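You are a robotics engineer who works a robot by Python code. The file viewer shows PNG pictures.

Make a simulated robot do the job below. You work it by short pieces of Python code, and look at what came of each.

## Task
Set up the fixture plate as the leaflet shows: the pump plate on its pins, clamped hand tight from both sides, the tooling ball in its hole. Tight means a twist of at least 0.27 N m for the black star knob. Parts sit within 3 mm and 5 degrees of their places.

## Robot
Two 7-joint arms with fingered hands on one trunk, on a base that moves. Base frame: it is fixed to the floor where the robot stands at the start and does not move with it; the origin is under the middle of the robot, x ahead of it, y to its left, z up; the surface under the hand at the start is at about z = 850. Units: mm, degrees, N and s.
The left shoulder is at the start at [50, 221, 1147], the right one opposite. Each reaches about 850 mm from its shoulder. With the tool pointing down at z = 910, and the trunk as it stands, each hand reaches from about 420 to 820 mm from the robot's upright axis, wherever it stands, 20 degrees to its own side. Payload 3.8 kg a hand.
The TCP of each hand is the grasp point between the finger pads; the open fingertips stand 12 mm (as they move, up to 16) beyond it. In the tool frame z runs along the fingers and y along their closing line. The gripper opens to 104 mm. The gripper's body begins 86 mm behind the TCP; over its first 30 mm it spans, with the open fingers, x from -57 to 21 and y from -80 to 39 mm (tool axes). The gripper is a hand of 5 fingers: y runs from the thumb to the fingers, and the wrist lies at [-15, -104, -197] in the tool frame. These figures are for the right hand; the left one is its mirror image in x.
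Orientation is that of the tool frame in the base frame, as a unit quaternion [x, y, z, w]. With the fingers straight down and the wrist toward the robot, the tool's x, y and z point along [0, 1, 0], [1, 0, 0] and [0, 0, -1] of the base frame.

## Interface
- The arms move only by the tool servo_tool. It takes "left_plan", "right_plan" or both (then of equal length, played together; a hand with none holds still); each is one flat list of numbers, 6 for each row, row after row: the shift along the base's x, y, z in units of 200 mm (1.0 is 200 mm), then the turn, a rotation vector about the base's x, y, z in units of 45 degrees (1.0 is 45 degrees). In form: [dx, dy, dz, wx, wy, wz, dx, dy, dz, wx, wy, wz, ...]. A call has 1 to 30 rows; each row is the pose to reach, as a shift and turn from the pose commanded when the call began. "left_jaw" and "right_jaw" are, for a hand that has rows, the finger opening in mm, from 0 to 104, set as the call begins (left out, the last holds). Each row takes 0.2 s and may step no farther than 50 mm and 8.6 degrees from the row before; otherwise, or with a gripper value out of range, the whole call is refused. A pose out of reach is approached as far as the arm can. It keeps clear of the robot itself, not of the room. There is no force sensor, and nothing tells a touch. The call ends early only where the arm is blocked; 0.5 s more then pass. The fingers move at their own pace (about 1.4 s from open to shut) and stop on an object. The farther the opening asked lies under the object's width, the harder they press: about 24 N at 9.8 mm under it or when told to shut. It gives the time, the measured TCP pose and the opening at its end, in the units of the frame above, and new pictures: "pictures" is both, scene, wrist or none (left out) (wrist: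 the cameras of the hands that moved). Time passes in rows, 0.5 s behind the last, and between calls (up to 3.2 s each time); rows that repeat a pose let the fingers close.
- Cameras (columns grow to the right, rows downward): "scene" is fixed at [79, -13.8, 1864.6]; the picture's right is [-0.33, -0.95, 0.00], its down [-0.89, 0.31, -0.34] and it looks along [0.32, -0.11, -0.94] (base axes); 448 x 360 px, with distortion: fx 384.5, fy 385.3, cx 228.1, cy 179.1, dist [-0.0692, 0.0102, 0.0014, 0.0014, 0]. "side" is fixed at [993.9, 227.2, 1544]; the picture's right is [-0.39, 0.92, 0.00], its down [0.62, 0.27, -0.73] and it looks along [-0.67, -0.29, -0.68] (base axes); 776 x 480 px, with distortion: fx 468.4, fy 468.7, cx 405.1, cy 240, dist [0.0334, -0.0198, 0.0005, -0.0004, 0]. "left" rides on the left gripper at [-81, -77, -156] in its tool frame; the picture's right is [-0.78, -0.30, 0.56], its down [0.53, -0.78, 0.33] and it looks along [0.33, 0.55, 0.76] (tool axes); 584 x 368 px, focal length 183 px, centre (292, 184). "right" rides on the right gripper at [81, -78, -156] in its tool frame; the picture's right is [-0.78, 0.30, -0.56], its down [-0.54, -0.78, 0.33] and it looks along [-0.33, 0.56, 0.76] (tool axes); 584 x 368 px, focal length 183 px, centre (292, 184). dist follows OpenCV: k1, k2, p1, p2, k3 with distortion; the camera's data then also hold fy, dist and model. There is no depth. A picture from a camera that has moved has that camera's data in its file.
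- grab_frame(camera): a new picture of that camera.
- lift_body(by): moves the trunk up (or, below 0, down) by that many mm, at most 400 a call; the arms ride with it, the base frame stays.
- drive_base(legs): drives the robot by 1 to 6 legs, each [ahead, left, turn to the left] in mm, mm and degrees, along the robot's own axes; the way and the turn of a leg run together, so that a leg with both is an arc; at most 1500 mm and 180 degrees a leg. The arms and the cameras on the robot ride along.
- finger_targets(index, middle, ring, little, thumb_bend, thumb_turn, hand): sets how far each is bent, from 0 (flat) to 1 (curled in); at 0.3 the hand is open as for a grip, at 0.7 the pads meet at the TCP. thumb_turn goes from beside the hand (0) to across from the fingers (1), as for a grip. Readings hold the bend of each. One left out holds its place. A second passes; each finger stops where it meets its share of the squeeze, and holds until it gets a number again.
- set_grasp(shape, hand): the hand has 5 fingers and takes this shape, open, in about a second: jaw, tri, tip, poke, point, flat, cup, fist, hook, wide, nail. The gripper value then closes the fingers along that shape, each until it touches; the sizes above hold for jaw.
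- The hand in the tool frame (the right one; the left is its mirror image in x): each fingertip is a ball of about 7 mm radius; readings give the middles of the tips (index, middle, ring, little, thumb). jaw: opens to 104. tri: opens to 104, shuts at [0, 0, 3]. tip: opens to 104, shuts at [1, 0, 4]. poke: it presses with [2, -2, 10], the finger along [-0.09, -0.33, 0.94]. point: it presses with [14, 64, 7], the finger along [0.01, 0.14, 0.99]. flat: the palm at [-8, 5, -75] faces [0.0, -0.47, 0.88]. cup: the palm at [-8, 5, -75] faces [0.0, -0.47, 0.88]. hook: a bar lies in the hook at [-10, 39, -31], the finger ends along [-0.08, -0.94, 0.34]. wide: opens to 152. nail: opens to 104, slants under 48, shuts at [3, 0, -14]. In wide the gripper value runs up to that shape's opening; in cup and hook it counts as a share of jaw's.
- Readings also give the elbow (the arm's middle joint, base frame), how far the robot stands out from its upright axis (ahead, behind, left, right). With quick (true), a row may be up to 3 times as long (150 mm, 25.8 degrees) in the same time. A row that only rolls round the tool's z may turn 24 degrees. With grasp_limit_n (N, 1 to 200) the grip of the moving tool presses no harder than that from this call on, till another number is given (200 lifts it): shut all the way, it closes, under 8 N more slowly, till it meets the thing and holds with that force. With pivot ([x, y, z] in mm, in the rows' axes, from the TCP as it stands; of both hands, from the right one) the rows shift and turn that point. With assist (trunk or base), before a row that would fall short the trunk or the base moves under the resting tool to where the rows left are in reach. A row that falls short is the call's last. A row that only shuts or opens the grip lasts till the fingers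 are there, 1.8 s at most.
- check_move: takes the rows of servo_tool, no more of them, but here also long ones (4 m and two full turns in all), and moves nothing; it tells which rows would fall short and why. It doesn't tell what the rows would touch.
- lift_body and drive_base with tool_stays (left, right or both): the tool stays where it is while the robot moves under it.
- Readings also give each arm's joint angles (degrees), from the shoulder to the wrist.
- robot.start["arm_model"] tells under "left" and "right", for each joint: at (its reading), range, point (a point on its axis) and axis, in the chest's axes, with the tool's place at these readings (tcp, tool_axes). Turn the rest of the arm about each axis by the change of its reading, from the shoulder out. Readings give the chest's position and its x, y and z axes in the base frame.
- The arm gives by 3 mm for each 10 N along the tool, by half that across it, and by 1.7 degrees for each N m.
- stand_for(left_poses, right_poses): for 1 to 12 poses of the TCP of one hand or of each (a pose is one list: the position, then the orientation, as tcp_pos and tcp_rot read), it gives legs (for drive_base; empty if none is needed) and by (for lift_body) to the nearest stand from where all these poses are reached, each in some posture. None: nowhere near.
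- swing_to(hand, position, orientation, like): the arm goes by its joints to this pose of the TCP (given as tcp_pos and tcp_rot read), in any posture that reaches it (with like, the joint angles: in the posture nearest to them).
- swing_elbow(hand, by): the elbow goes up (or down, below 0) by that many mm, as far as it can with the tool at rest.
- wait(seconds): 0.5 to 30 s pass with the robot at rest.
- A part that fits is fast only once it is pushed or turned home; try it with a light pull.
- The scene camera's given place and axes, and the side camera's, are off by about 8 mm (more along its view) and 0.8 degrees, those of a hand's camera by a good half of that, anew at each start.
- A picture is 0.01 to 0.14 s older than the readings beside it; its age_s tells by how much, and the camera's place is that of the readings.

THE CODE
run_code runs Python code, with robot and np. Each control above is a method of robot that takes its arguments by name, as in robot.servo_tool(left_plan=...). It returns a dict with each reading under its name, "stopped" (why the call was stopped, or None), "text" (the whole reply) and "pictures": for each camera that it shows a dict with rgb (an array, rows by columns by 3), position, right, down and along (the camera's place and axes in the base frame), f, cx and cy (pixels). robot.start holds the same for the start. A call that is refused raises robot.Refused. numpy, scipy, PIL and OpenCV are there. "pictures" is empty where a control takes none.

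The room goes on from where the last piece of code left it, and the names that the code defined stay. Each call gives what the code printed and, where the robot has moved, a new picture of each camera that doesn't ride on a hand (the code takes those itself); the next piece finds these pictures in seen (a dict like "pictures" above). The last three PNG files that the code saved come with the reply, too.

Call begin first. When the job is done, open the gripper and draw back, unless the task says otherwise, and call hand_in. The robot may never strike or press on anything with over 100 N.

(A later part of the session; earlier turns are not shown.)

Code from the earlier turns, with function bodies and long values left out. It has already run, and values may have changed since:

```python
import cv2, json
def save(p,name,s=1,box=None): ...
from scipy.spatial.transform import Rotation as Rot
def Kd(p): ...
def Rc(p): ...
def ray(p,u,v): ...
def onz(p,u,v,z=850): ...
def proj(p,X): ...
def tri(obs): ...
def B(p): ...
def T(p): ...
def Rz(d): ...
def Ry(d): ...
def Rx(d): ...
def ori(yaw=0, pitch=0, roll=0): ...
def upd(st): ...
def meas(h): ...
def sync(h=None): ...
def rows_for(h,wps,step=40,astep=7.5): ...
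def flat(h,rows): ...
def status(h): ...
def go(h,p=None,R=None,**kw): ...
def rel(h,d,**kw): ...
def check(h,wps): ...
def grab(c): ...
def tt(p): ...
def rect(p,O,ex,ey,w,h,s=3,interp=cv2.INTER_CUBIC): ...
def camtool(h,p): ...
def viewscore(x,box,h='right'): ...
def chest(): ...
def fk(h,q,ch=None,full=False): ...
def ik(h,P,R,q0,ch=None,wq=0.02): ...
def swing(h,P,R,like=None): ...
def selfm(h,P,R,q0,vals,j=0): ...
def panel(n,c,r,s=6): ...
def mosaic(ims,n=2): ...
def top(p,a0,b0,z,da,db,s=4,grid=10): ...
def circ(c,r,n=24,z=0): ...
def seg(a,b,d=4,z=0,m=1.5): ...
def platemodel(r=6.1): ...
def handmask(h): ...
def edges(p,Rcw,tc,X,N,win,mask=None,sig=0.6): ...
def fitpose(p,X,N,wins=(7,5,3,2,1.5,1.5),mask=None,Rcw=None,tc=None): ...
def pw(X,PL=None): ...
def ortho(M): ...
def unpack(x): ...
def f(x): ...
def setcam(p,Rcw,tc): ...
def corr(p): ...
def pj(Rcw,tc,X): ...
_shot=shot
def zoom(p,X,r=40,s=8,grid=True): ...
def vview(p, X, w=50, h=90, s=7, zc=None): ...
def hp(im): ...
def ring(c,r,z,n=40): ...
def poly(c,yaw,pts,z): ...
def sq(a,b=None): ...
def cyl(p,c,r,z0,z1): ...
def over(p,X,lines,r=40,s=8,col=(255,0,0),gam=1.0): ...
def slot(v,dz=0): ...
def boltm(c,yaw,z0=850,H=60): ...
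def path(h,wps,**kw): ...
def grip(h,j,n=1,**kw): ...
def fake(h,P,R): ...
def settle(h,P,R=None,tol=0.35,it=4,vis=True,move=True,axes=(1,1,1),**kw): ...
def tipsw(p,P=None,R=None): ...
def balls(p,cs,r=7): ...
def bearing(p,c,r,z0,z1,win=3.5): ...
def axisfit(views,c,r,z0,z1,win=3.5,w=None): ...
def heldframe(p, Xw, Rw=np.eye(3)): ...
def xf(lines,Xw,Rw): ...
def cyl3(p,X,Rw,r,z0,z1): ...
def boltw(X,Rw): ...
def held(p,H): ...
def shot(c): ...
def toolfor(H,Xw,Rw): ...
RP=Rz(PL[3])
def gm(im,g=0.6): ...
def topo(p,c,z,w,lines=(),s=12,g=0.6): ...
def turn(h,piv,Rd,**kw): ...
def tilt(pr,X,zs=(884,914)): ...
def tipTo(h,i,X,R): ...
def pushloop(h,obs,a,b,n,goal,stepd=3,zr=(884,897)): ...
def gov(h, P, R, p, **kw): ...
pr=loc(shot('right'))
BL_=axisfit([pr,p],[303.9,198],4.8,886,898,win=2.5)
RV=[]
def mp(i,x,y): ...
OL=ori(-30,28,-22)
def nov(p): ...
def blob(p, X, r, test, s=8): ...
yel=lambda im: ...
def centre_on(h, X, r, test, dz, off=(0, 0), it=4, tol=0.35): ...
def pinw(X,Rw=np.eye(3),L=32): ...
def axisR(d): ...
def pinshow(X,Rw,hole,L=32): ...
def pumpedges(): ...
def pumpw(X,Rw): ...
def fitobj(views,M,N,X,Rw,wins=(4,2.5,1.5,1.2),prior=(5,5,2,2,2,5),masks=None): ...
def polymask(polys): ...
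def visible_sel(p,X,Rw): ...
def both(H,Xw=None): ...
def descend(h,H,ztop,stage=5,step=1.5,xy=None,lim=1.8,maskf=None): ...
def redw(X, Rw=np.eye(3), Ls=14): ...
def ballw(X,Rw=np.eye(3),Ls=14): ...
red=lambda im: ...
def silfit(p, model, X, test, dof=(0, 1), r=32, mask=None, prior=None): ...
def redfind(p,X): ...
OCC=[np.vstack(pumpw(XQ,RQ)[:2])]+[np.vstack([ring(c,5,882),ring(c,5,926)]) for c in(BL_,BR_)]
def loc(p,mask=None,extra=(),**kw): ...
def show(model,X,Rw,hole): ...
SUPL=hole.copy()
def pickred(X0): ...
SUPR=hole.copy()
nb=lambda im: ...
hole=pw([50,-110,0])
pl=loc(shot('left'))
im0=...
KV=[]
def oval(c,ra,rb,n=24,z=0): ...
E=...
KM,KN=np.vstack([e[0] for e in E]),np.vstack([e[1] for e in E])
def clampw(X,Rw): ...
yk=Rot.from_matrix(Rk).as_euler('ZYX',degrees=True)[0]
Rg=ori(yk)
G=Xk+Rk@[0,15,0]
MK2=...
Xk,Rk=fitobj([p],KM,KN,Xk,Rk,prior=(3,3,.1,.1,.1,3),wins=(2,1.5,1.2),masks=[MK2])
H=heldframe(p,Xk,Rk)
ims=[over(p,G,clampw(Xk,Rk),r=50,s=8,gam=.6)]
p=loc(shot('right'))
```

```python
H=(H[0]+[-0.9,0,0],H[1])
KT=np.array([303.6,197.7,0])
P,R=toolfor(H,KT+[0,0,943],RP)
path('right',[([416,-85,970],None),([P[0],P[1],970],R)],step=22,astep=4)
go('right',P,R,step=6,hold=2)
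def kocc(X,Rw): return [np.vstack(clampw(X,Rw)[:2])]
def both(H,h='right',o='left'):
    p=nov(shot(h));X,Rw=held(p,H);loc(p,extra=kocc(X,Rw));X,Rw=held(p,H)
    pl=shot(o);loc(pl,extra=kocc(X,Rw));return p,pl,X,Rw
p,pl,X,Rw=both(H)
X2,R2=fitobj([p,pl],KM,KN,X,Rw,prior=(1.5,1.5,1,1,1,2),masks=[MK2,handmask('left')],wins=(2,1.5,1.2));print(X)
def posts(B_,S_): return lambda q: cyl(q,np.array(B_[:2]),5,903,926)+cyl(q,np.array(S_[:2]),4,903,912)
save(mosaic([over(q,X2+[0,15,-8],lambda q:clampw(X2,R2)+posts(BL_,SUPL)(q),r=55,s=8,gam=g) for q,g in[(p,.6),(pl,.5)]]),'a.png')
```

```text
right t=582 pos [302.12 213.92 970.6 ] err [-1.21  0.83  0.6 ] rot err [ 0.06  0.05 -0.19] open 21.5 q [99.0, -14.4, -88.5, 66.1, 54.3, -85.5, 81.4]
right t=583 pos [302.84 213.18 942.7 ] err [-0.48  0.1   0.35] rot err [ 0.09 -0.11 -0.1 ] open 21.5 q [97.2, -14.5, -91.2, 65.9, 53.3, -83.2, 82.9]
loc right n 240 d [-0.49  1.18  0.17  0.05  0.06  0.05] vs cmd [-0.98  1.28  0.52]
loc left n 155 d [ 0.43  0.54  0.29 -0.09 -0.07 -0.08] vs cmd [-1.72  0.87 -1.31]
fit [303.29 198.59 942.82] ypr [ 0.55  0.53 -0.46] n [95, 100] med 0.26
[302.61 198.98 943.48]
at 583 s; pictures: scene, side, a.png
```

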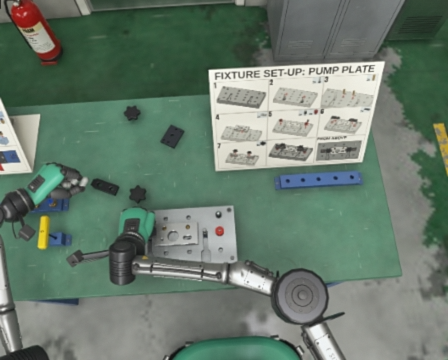

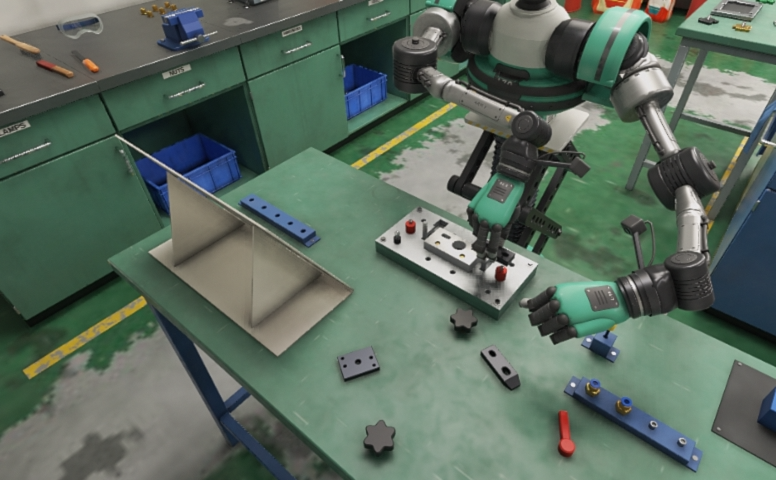

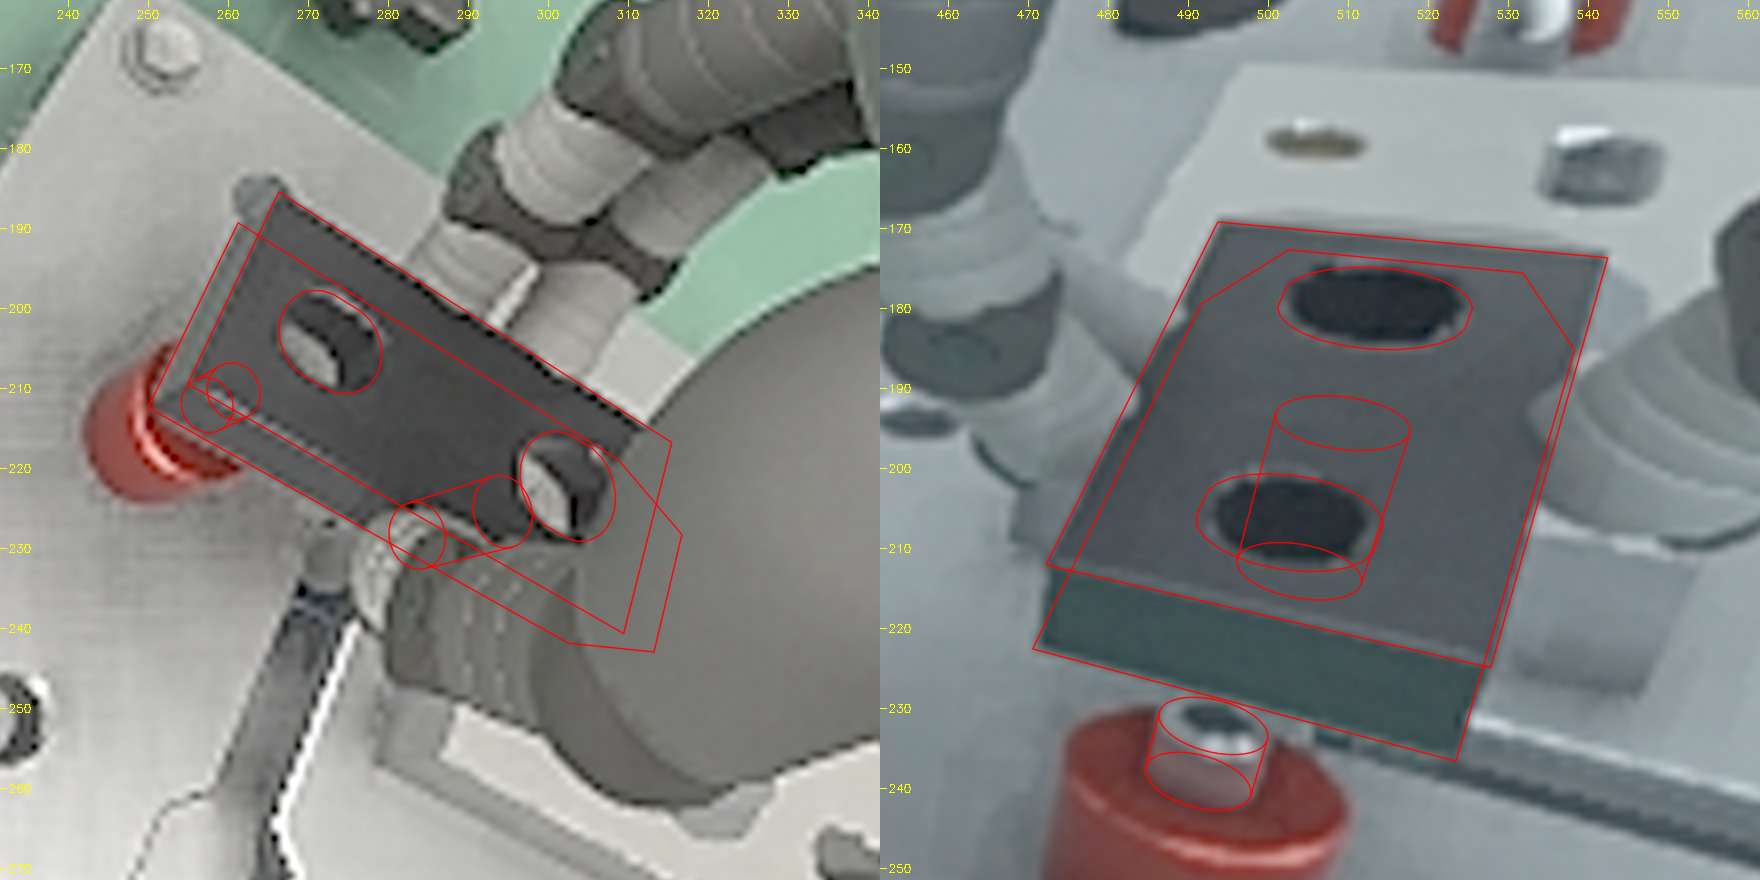

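```python
H=heldframe(p,X2,R2)
KT=np.array([303.35,197.7,0]);RK=Rz(-1.0)
P,R=toolfor(H,KT+[0,0,940.5],RK);gov('right',P,R,p,hold=2,quiet=True)
p=settle('right',P,R,tol=0.45,it=3,extra=kocc(KT+[0,0,940.5],RK))
def kmask(p,X,Rw):
    m=cv2.fillPoly(np.zeros((368,584),'u1'),[cv2.convexHull(proj(p,kocc(X,Rw)[0]).astype('i4'))],1);return cv2.dilate(m,np.ones((7,7),'u1'))==0
p=descend('right',H,926,stage=3.5,xy=KT,maskf=kmask)
p,pl,X,Rw=both(H)
X2,R2=fitobj([p,pl],KM,KN,X,Rw,prior=(1.5,1.5,1,1,1,2),masks=[MK2,handmask('left')],wins=(2,1.5,1.2));print(X)
save(mosaic([over(q,X2+[0,15,-8],lambda q:clampw(X2,R2)+posts(BL_,SUPL)(q),r=55,s=8,gam=g) for q,g in[(p,.6),(pl,.5)]]),'a.png')
```

```text
settled right [302.64 212.99 940.45] e [0.2  0.51 0.22] rot [ 0.13 -0.13 -0.22] it 3
  start [303.21 197.17 940.31]
  X [302.89 198.89 937.11] lag [-0.4   1.45  0.31] tips moved [0. 0. 0. 0. 0. 0.]
  X [303.84 197.88 933.9 ] lag [0.32 0.95 0.6 ] tips moved [0. 0. 0. 0. 0. 0.]
  X [303.37 197.45 930.32] lag [0.1  0.6  0.54] tips moved [ 0.   0.   0.  -0.7  0.   0. ]
  X [302.5  197.19 925.95] lag [-0.77  0.22 -0.33] tips moved [ 0.   0.   0.  -0.7  0.   0. ]
  X [303.34 197.38 925.65] lag [-0.35  0.15 -0.33] tips moved [ 0.   0.   0.  -0.7  0.   0. ]
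loc right n 251 d [-0.45  0.62 -0.01  0.16  0.03 -0.03] vs cmd [-0.96  1.11 -0.68]
loc left n 150 d [ 0.51  0.47  0.34 -0.05 -0.06 -0.08] vs cmd [-1.71  0.68 -1.36]
fit [303.23 197.21 925.54] ypr [-1.04  0.96  0.62] n [87, 106] med 0.25
[303.35 197.38 925.64]
at 591 s; pictures: scene, side, a.png
```

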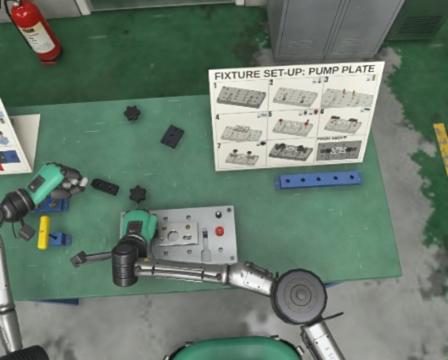

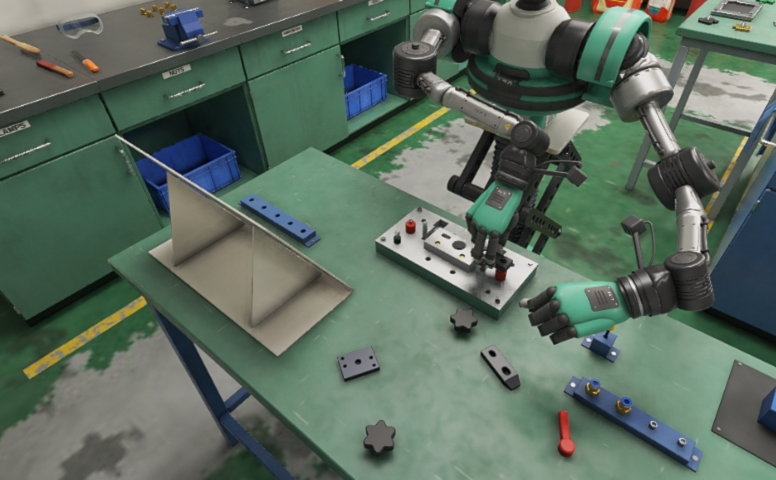

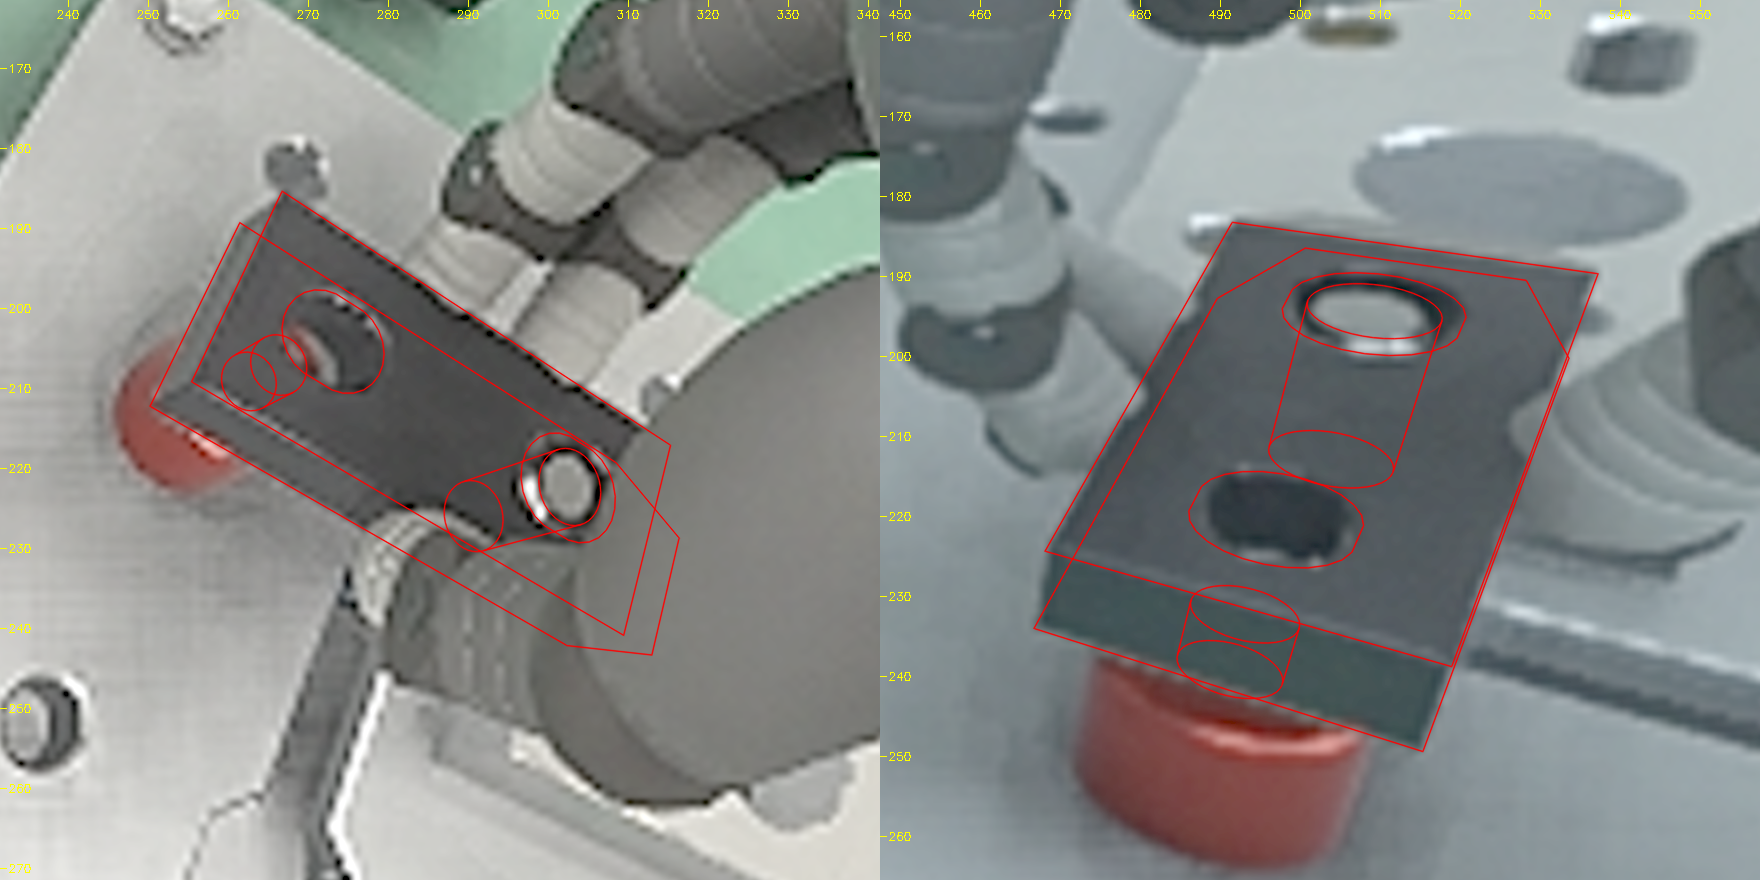

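```python
p=descend('right',H,914.3,stage=3,xy=KT+[0.25,0.15,0],maskf=kmask)
p,pl,X,Rw=both(H)
X2,R2=fitobj([p,pl],KM,KN,X,Rw,prior=(1.5,1.5,1,1,1,2),masks=[MK2,handmask('left')],wins=(2,1.5,1.2));print(X)
save(mosaic([over(q,X2+[0,15,-8],lambda q:clampw(X2,R2)+posts(BL_,SUPL)(q),r=55,s=8,gam=g) for q,g in[(p,.6),(pl,.5)]]),'a.png')
```

```text
start [303.34 197.38 925.66]
  X [303.67 197.7  924.53] lag [0.2  0.09 1.88] tips moved [0. 0. 0. 0. 0. 0.]
  resisted
loc right n 252 d [ 0.06  1.4  -0.34  0.18  0.01 -0.02] vs cmd [-0.75  1.2   1.19]
loc left n 148 d [ 0.51  0.35  0.23 -0.04 -0.07 -0.07] vs cmd [-1.74  0.66 -1.37]
fit [303.53 197.58 924.46] ypr [-1.1   1.05  0.53] n [89, 109] med 0.28
[303.68 197.7  924.51]
at 592 s; pictures: scene, side, a.png
```

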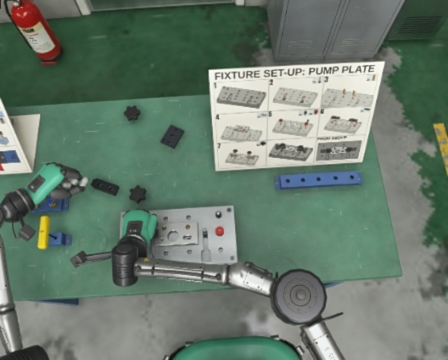

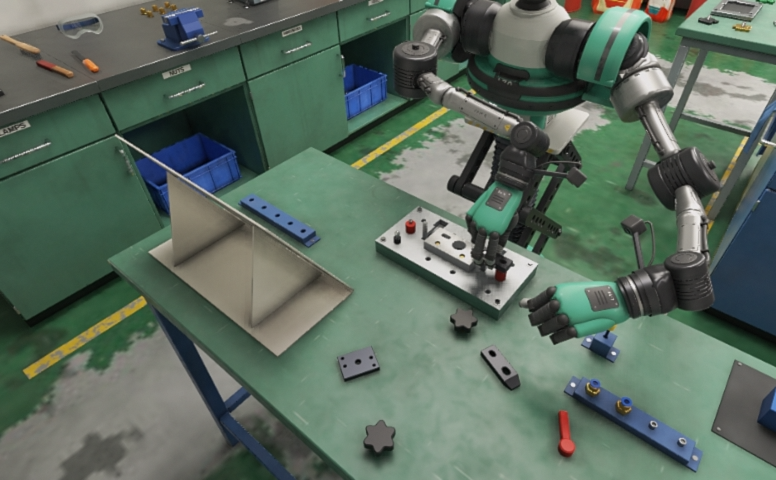

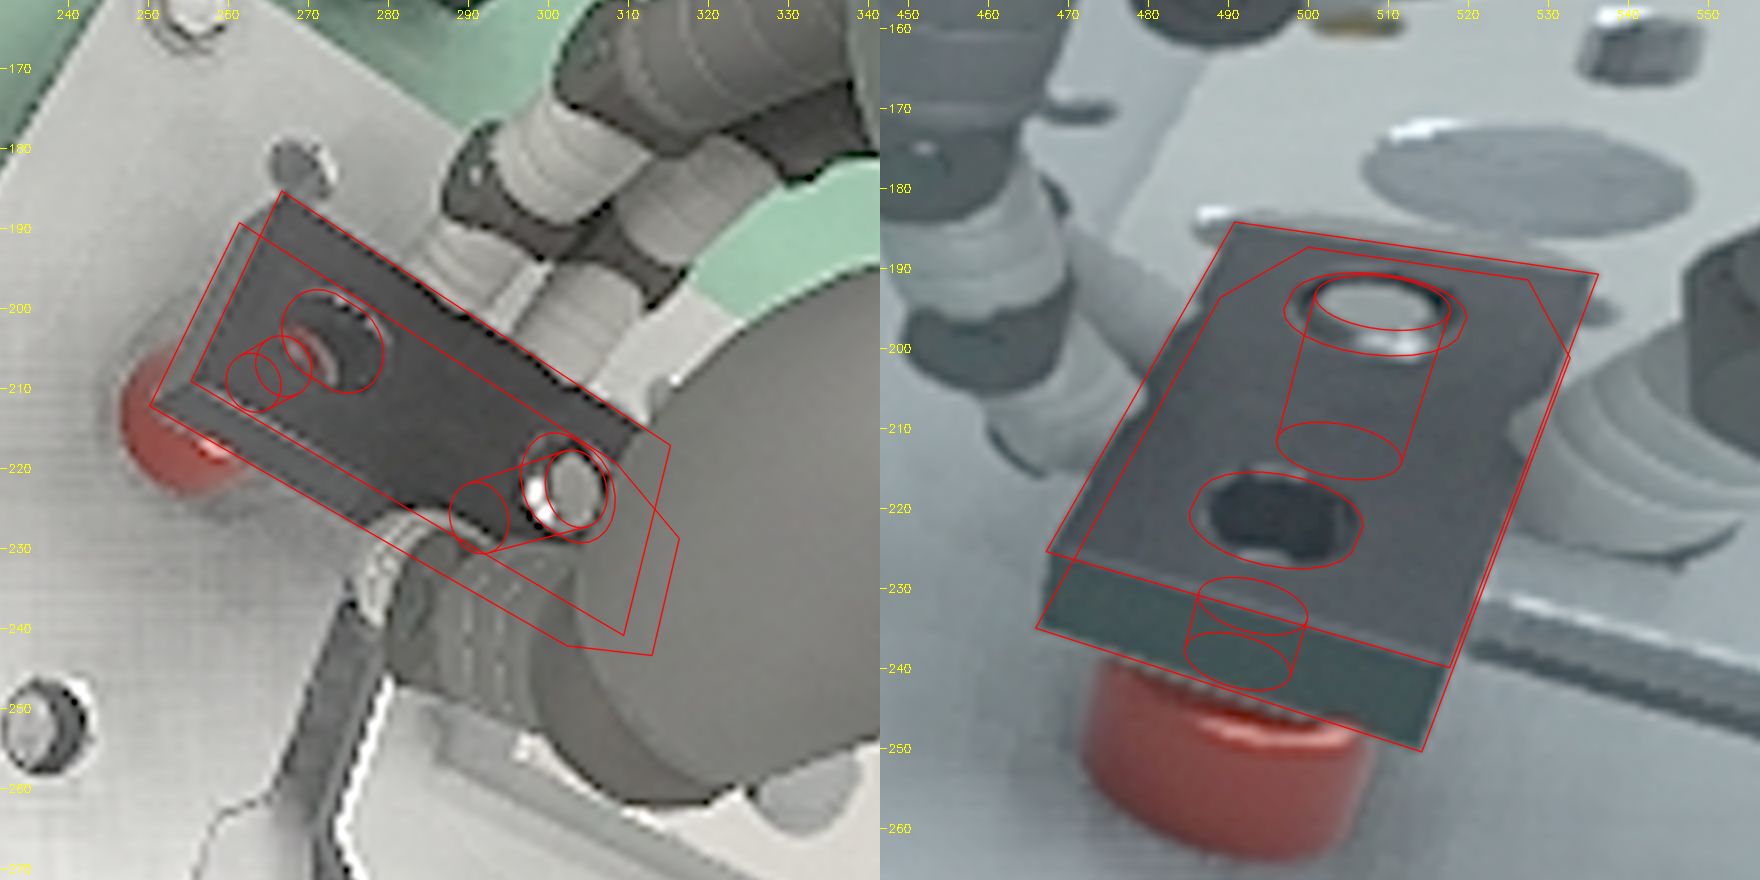

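```python
p=descend('right',H,922,stage=2.5,xy=KT+[0.25,0.15,0],maskf=kmask)
p,pl,X,Rw=both(H)
X2,R2=fitobj([p,pl],KM,KN,X,Rw,prior=(1.5,1.5,1,1,1,2),masks=[MK2,handmask('left')],wins=(2,1.5,1.2));print(X)
```

```text
start [303.69 197.7  924.5 ]
  X [303.61 197.71 921.38] lag [-0.03 -0.07 -0.64] tips moved [0. 0. 0. 0. 0. 0.]
loc right n 251 d [-0.6   0.52  0.22  0.15  0.01 -0.03] vs cmd [-0.79  1.13  0.55]
loc left n 135 d [ 0.49  0.44  0.4  -0.07 -0.07 -0.09] vs cmd [-1.76  0.74 -1.3 ]
fit [303.28 197.42 921.84] ypr [-1.33  1.11 -0.32] n [92, 111] med 0.27
[303.6  197.71 921.37]
at 593 s; pictures: scene, side
```

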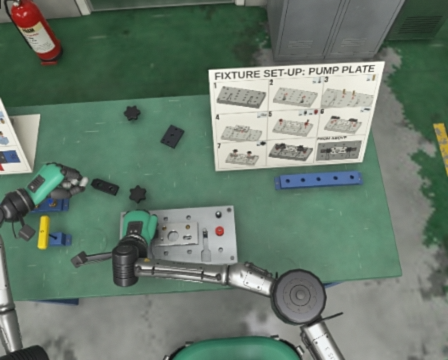

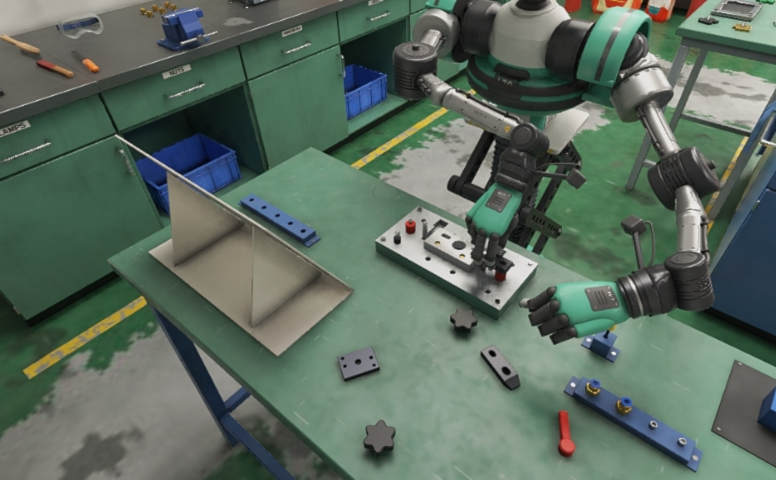

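```python
p=descend('right',H,914.5,stage=3.5,xy=KT+[0.25,0.15,0],maskf=kmask,lim=2.2)
grip('right',32,3);grip('right',44,2)
rel('right',[0,0,20],step=6,quiet=True);rel('right',[0,0,35],step=20,hold=2,quiet=True)
X=KT+[0.2,0,915.3]
p=loc(shot('right'),extra=kocc(X,RK));pl=loc(shot('left'),extra=kocc(X,RK))
KL,RKL=fitobj([p,pl],KM,KN,X,RK,prior=(1.5,1.5,2,1,1,2),wins=(2,1.5,1.2))
save(mosaic([over(q,KL+[0,15,-8],lambda q:clampw(KL,RKL)+posts(BL_,SUPL)(q),r=55,s=8,gam=g) for q,g in[(p,.6),(pl,.5)]]),'a.png')
```

```text
start [303.6  197.7  921.37]
  X [303.72 198.39 917.42] lag [ 0.12  0.62 -0.44] tips moved [0. 0. 0. 0. 0. 0.]
  X [303.55 198.17 915.96] lag [0.02 0.67 1.49] tips moved [0. 0. 0. 0. 0. 0.]
right jaw 32 open 31.6 tips [[9.2, 23.8, 3.7], [-7.8, 23.2, 4.2], [-24.8, -5.7, -57.8], [-36.6, -7.5, -64.2], [-0.2, -24.2, 3.2]] [0.57, 0.58, 0.96, 0.98, 0.58, 1.0]
right jaw 44 open 41.4 tips [[8.6, 28.6, 4.3], [-7.9, 29.0, 4.5], [-24.7, -6.7, -53.9], [-37.2, -8.1, -61.8], [0.5, -30.4, 2.8]] [0.53, 0.53, 0.95, 0.96, 0.55, 1.0]
loc right n 269 d [-0.96  0.63  0.12  0.08  0.07  0.09] vs cmd [-0.77  2.15  0.93]
loc left n 187 d [ 0.58  0.5   0.2  -0.1  -0.06  0.2 ] vs cmd [-1.74  0.68 -1.4 ]
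fit [303.23 198.03 915.95] ypr [-1.15  0.3   0.14] n [71, 110] med 0.22
at 600 s; pictures: scene, side, a.png
```

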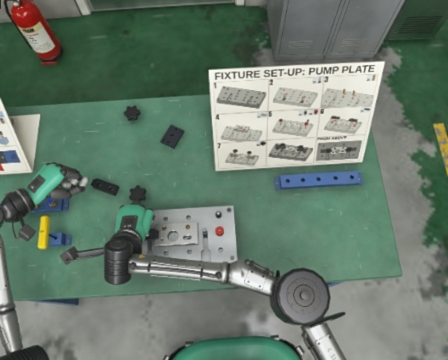

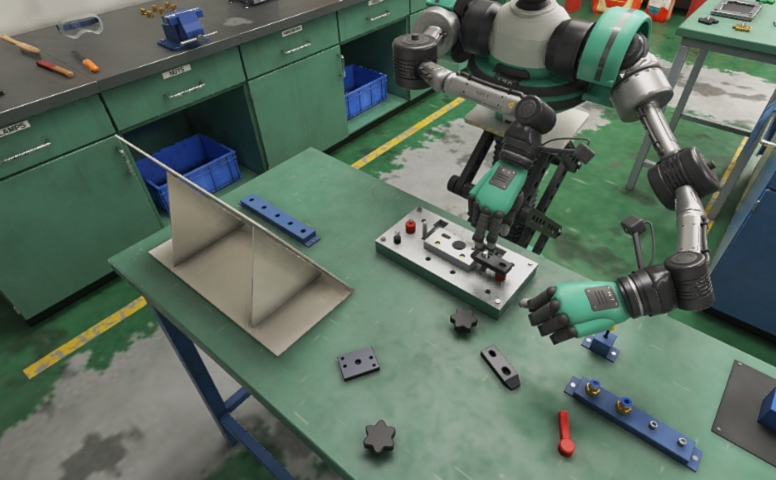

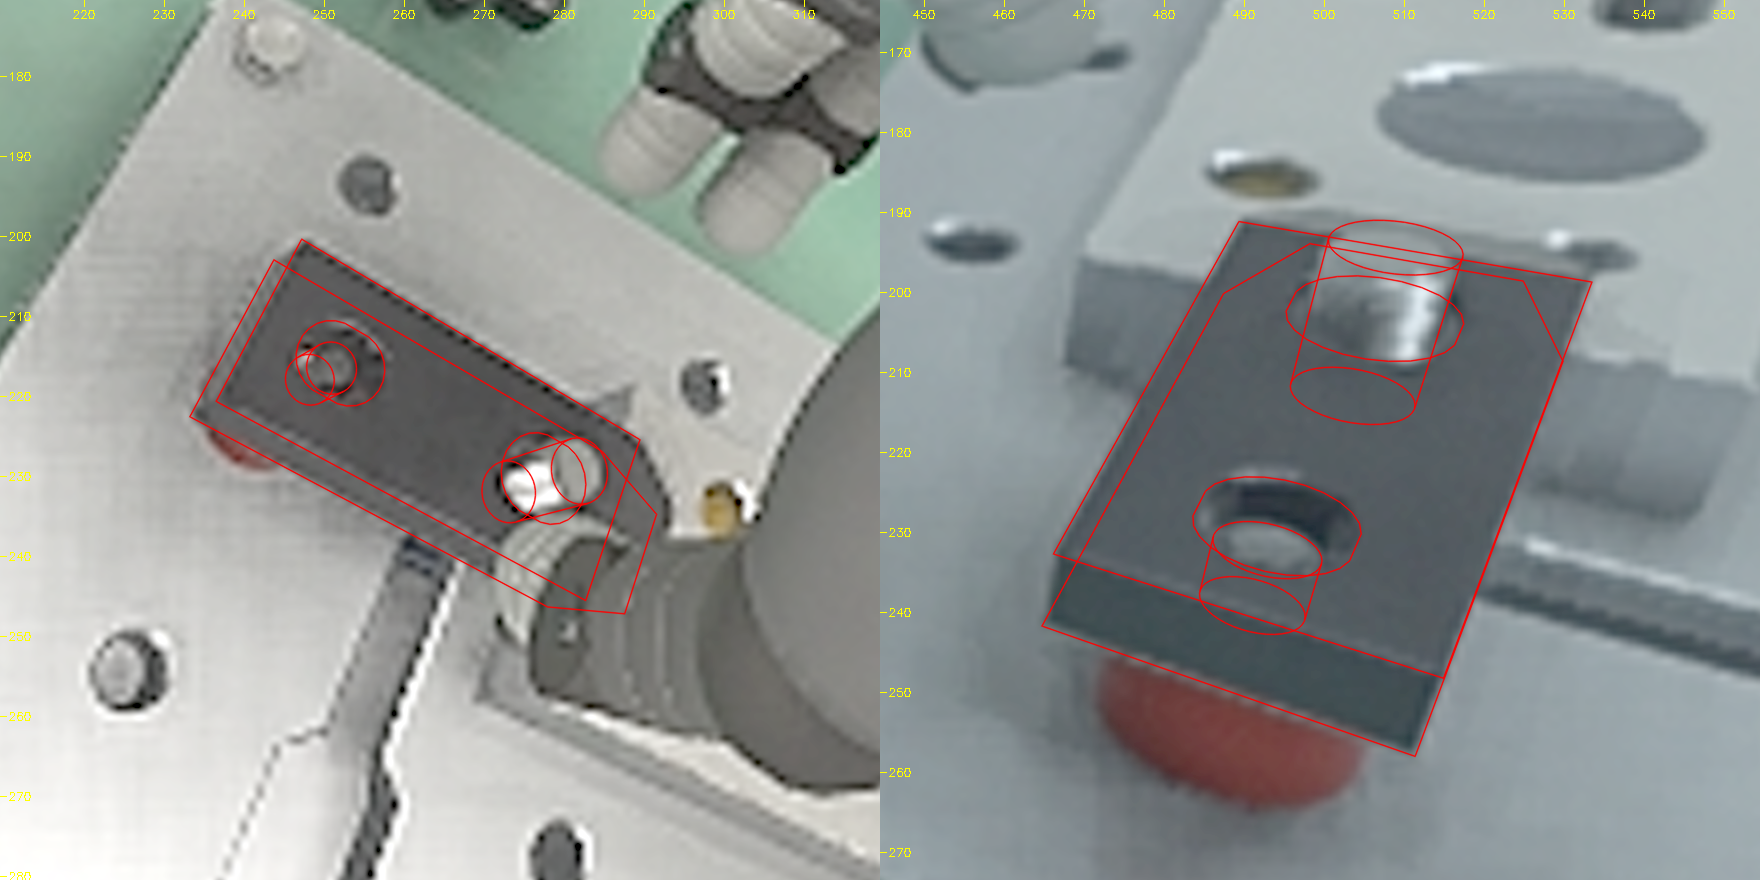

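```python
pl=shot('left');pr=shot('right');ps=shot('side');pc=shot('scene')
save(mosaic([pl,pr],1),'a.png',2);save(ps,'b.png',2);save(pc,'c.png',2)
print(meas('left')[0],meas('right')[0])
```

```text
Traceback (most recent call last):
  File "code114", line 1, in <module>
    pl=shot('left');pr=shot('right');ps=shot('side');pc=shot('scene')
                                        ~~~~^^^^^^^^
  File "code44", line 4, in shot
    p=corr(_shot(c));p['t']=last['clock'];LOG.append(p);return p
  File "code30", line 5, in corr
    t,C=MT[p['cam']];setcam(p,p['R']@C,p['P']+p['R']@t);p['cx'],p['cy']=292+PPO[0],184+PPO[1];return p
        ~~^^^^^^^^^^
KeyError: 'side'
at 600 s; pictures: none, as the robot has not moved
```

```python
ps=_shot('side');pc=_shot('scene')
save(mosaic([pl,pr],1),'a.png',2);save(ps,'b.png',2);save(pc,'c.png',2)
print(meas('left')[0],meas('right')[0])
```

```text
[429.68 345.18 963.4 ] [303.95 213.7  969.9 ]
at 600 s; pictures: a.png, b.png, c.png
```

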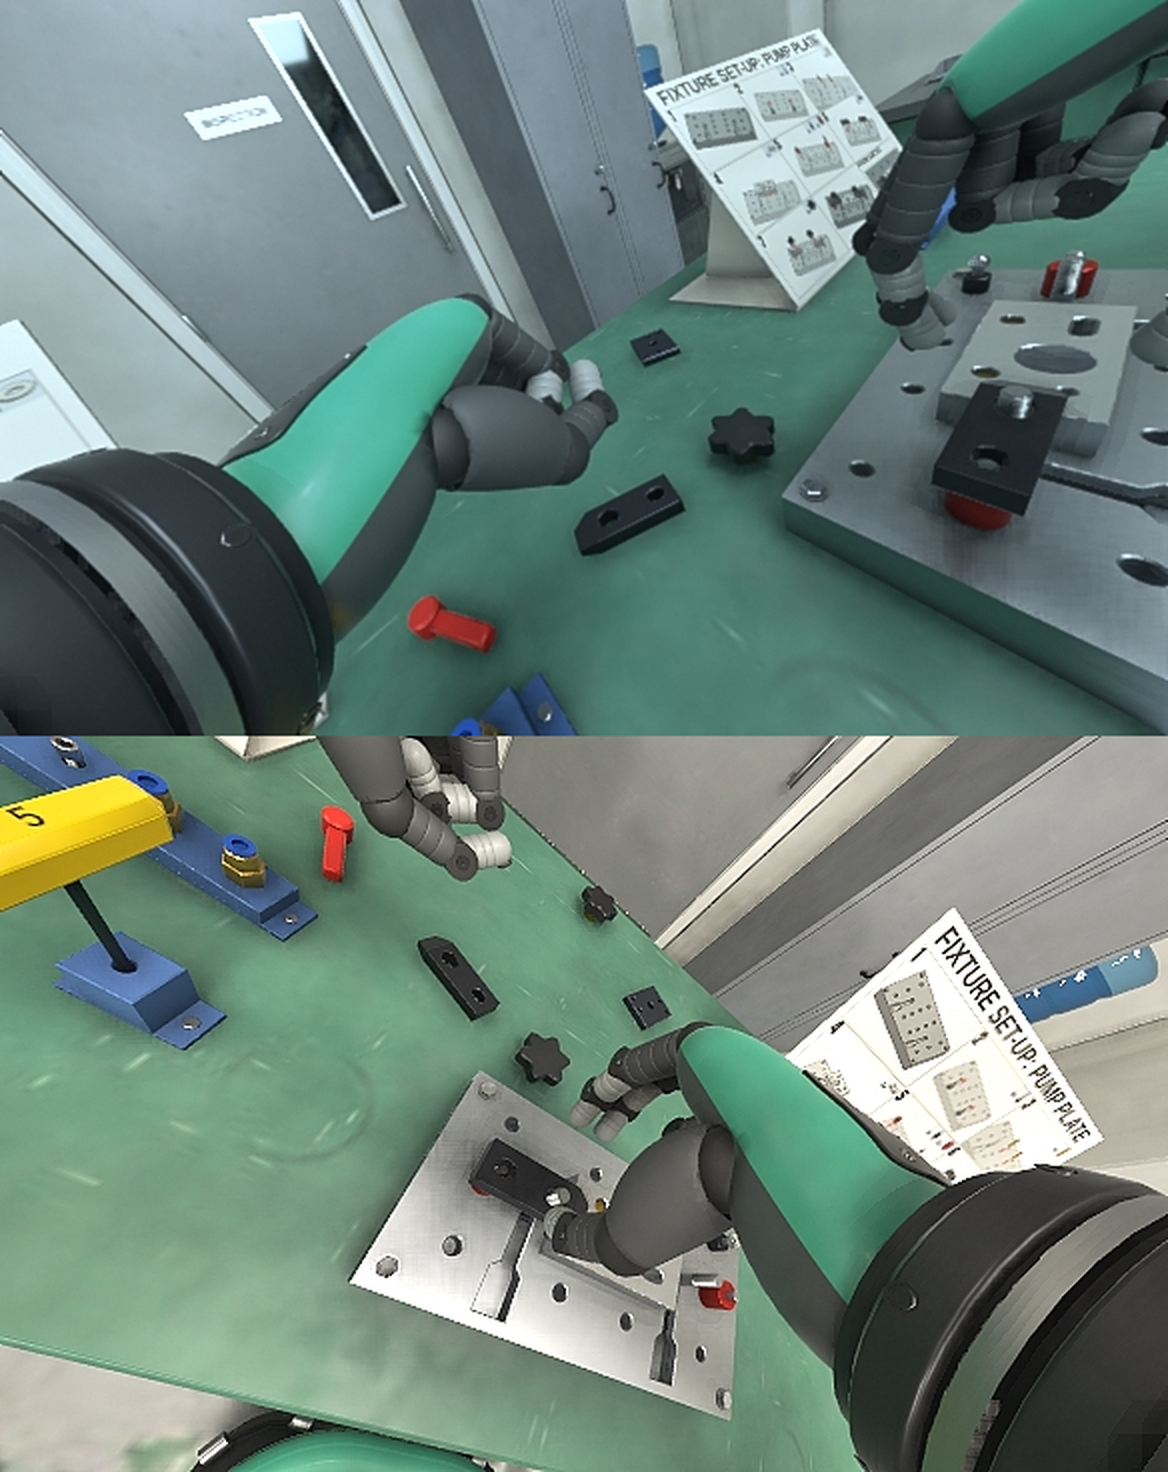

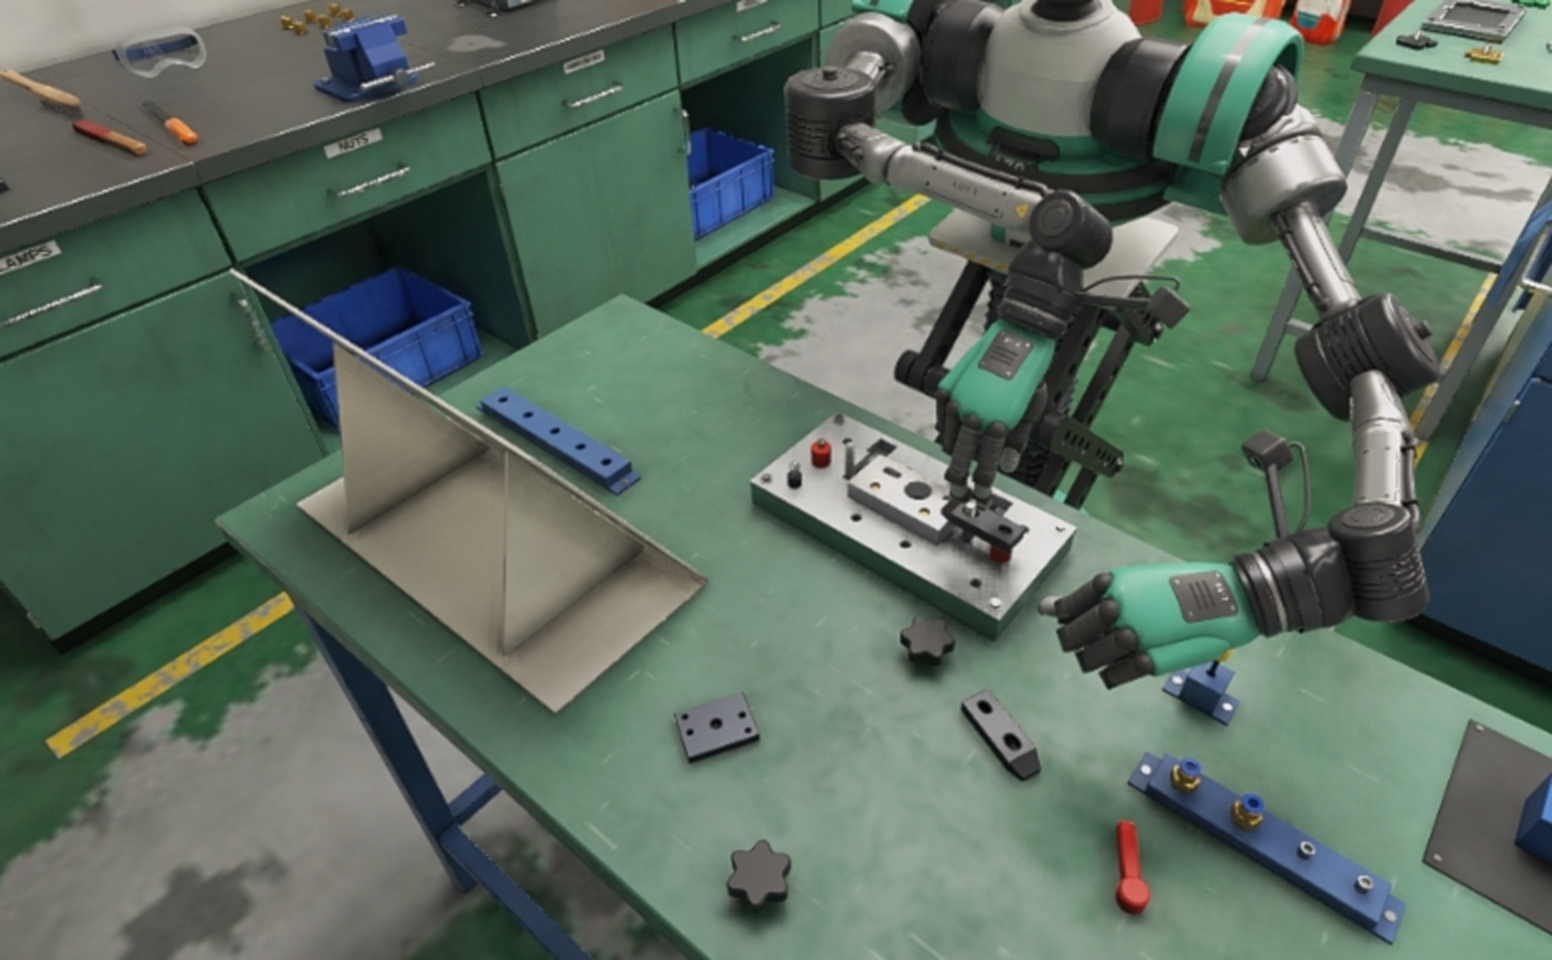

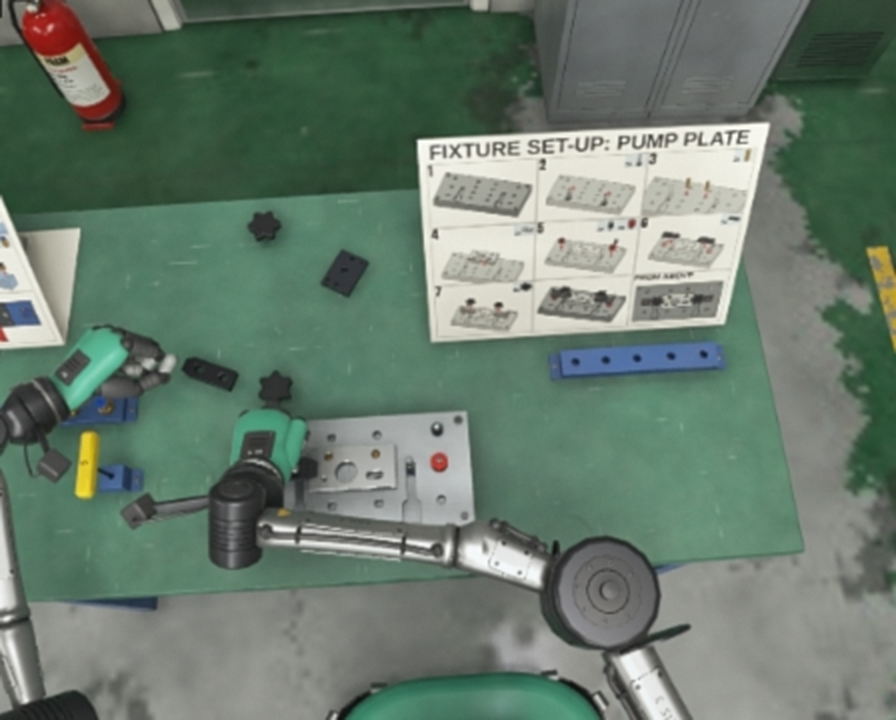

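```python
OCC+=kocc(KL,RKL)
loc(pl);loc(pr)
X2,R2=fitobj([pl,pr],KM,KN,[468,346,862.3],Rz(157.5),prior=(5,5,1,1,1,5))
save(mosaic([over(p,X2+R2@[0,12,0],clampw(X2,R2),r=40,s=8,gam=0.6) for p in (pl,pr)]),'a.png')
K1=np.array([428,236,875.])
save(mosaic([gm(zoom(p,K1,28,12),0.5) for p in (pl,pr)]),'b.png')
```

```text
loc left n 184 d [ 0.55  0.51  0.23 -0.09 -0.06  0.21] vs cmd [-1.77  0.69 -1.37]
loc right n 269 d [-0.96  0.62  0.13  0.08  0.07  0.09] vs cmd [-0.77  2.14  0.94]
fit [465.05 342.74 861.48] ypr [157.14   0.87  -0.5 ] n [104, 121] med 0.16
at 600 s; pictures: a.png, b.png
```

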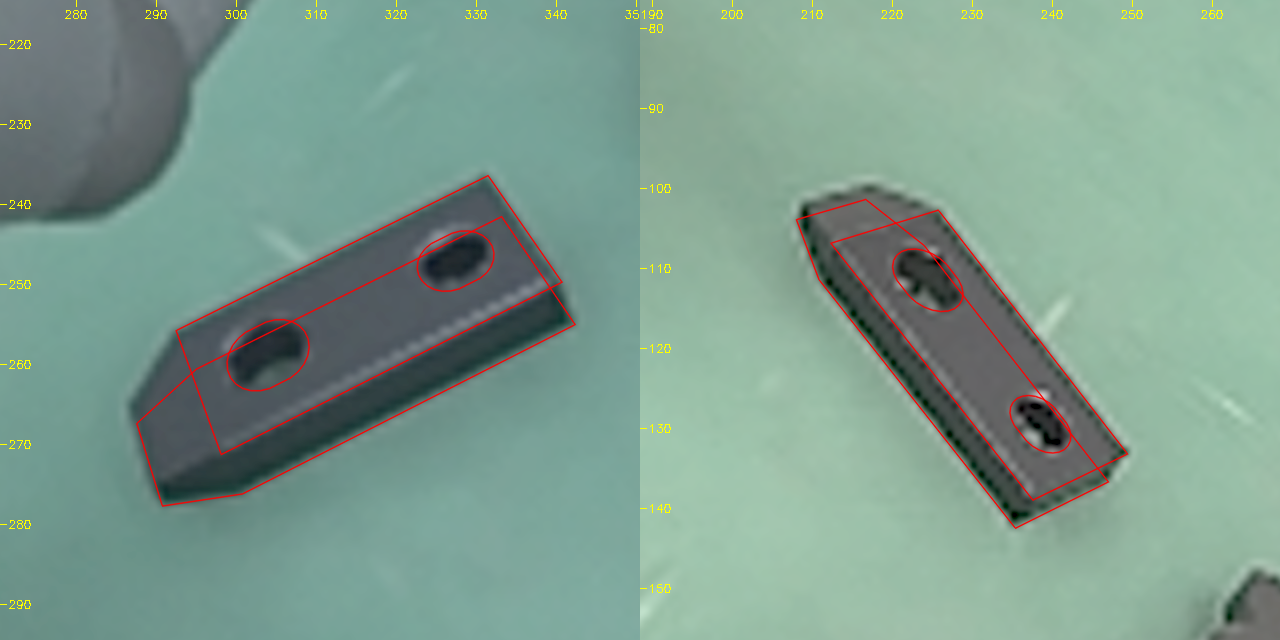

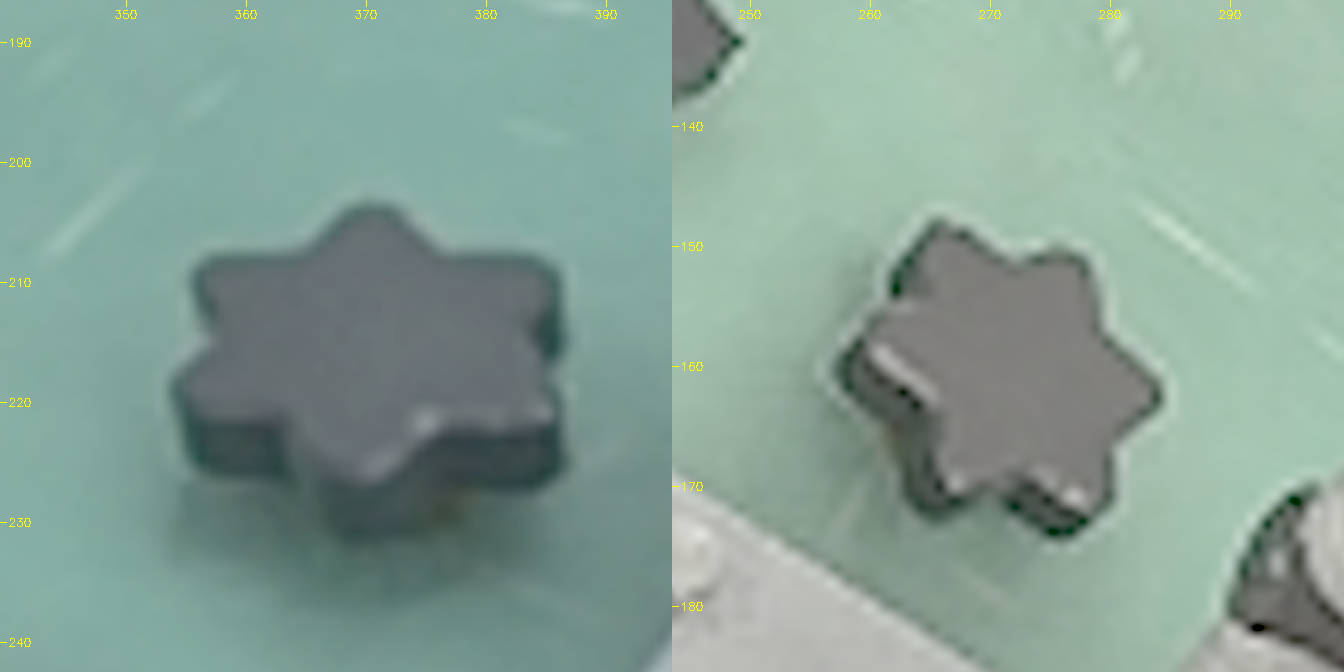

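```python
K1,r_=tri([(pl,370.3,215),(pr,271.5,159.7)]);print(K1,r_)
print(tri([(pl,370.5,203.6),(pr,283.8,162.3)]),tri([(pl,370.3,226.3),(pr,259.5,157.5)]))
save(mosaic([topo(p,K1,K1[2],64,[ring(K1,22,0),ring(K1,15,0)],s=10,g=0.5) for p in (pl,pr)]),'a.png')
```

```text
[423.5  235.76 876.94] [0.1, 0.1]
(array([436.62, 212.77, 875.41]), [0.4, 0.4]) (array([411.49, 255.84, 878.57]), [0.3, 0.3])
at 600 s; pictures: a.png
```

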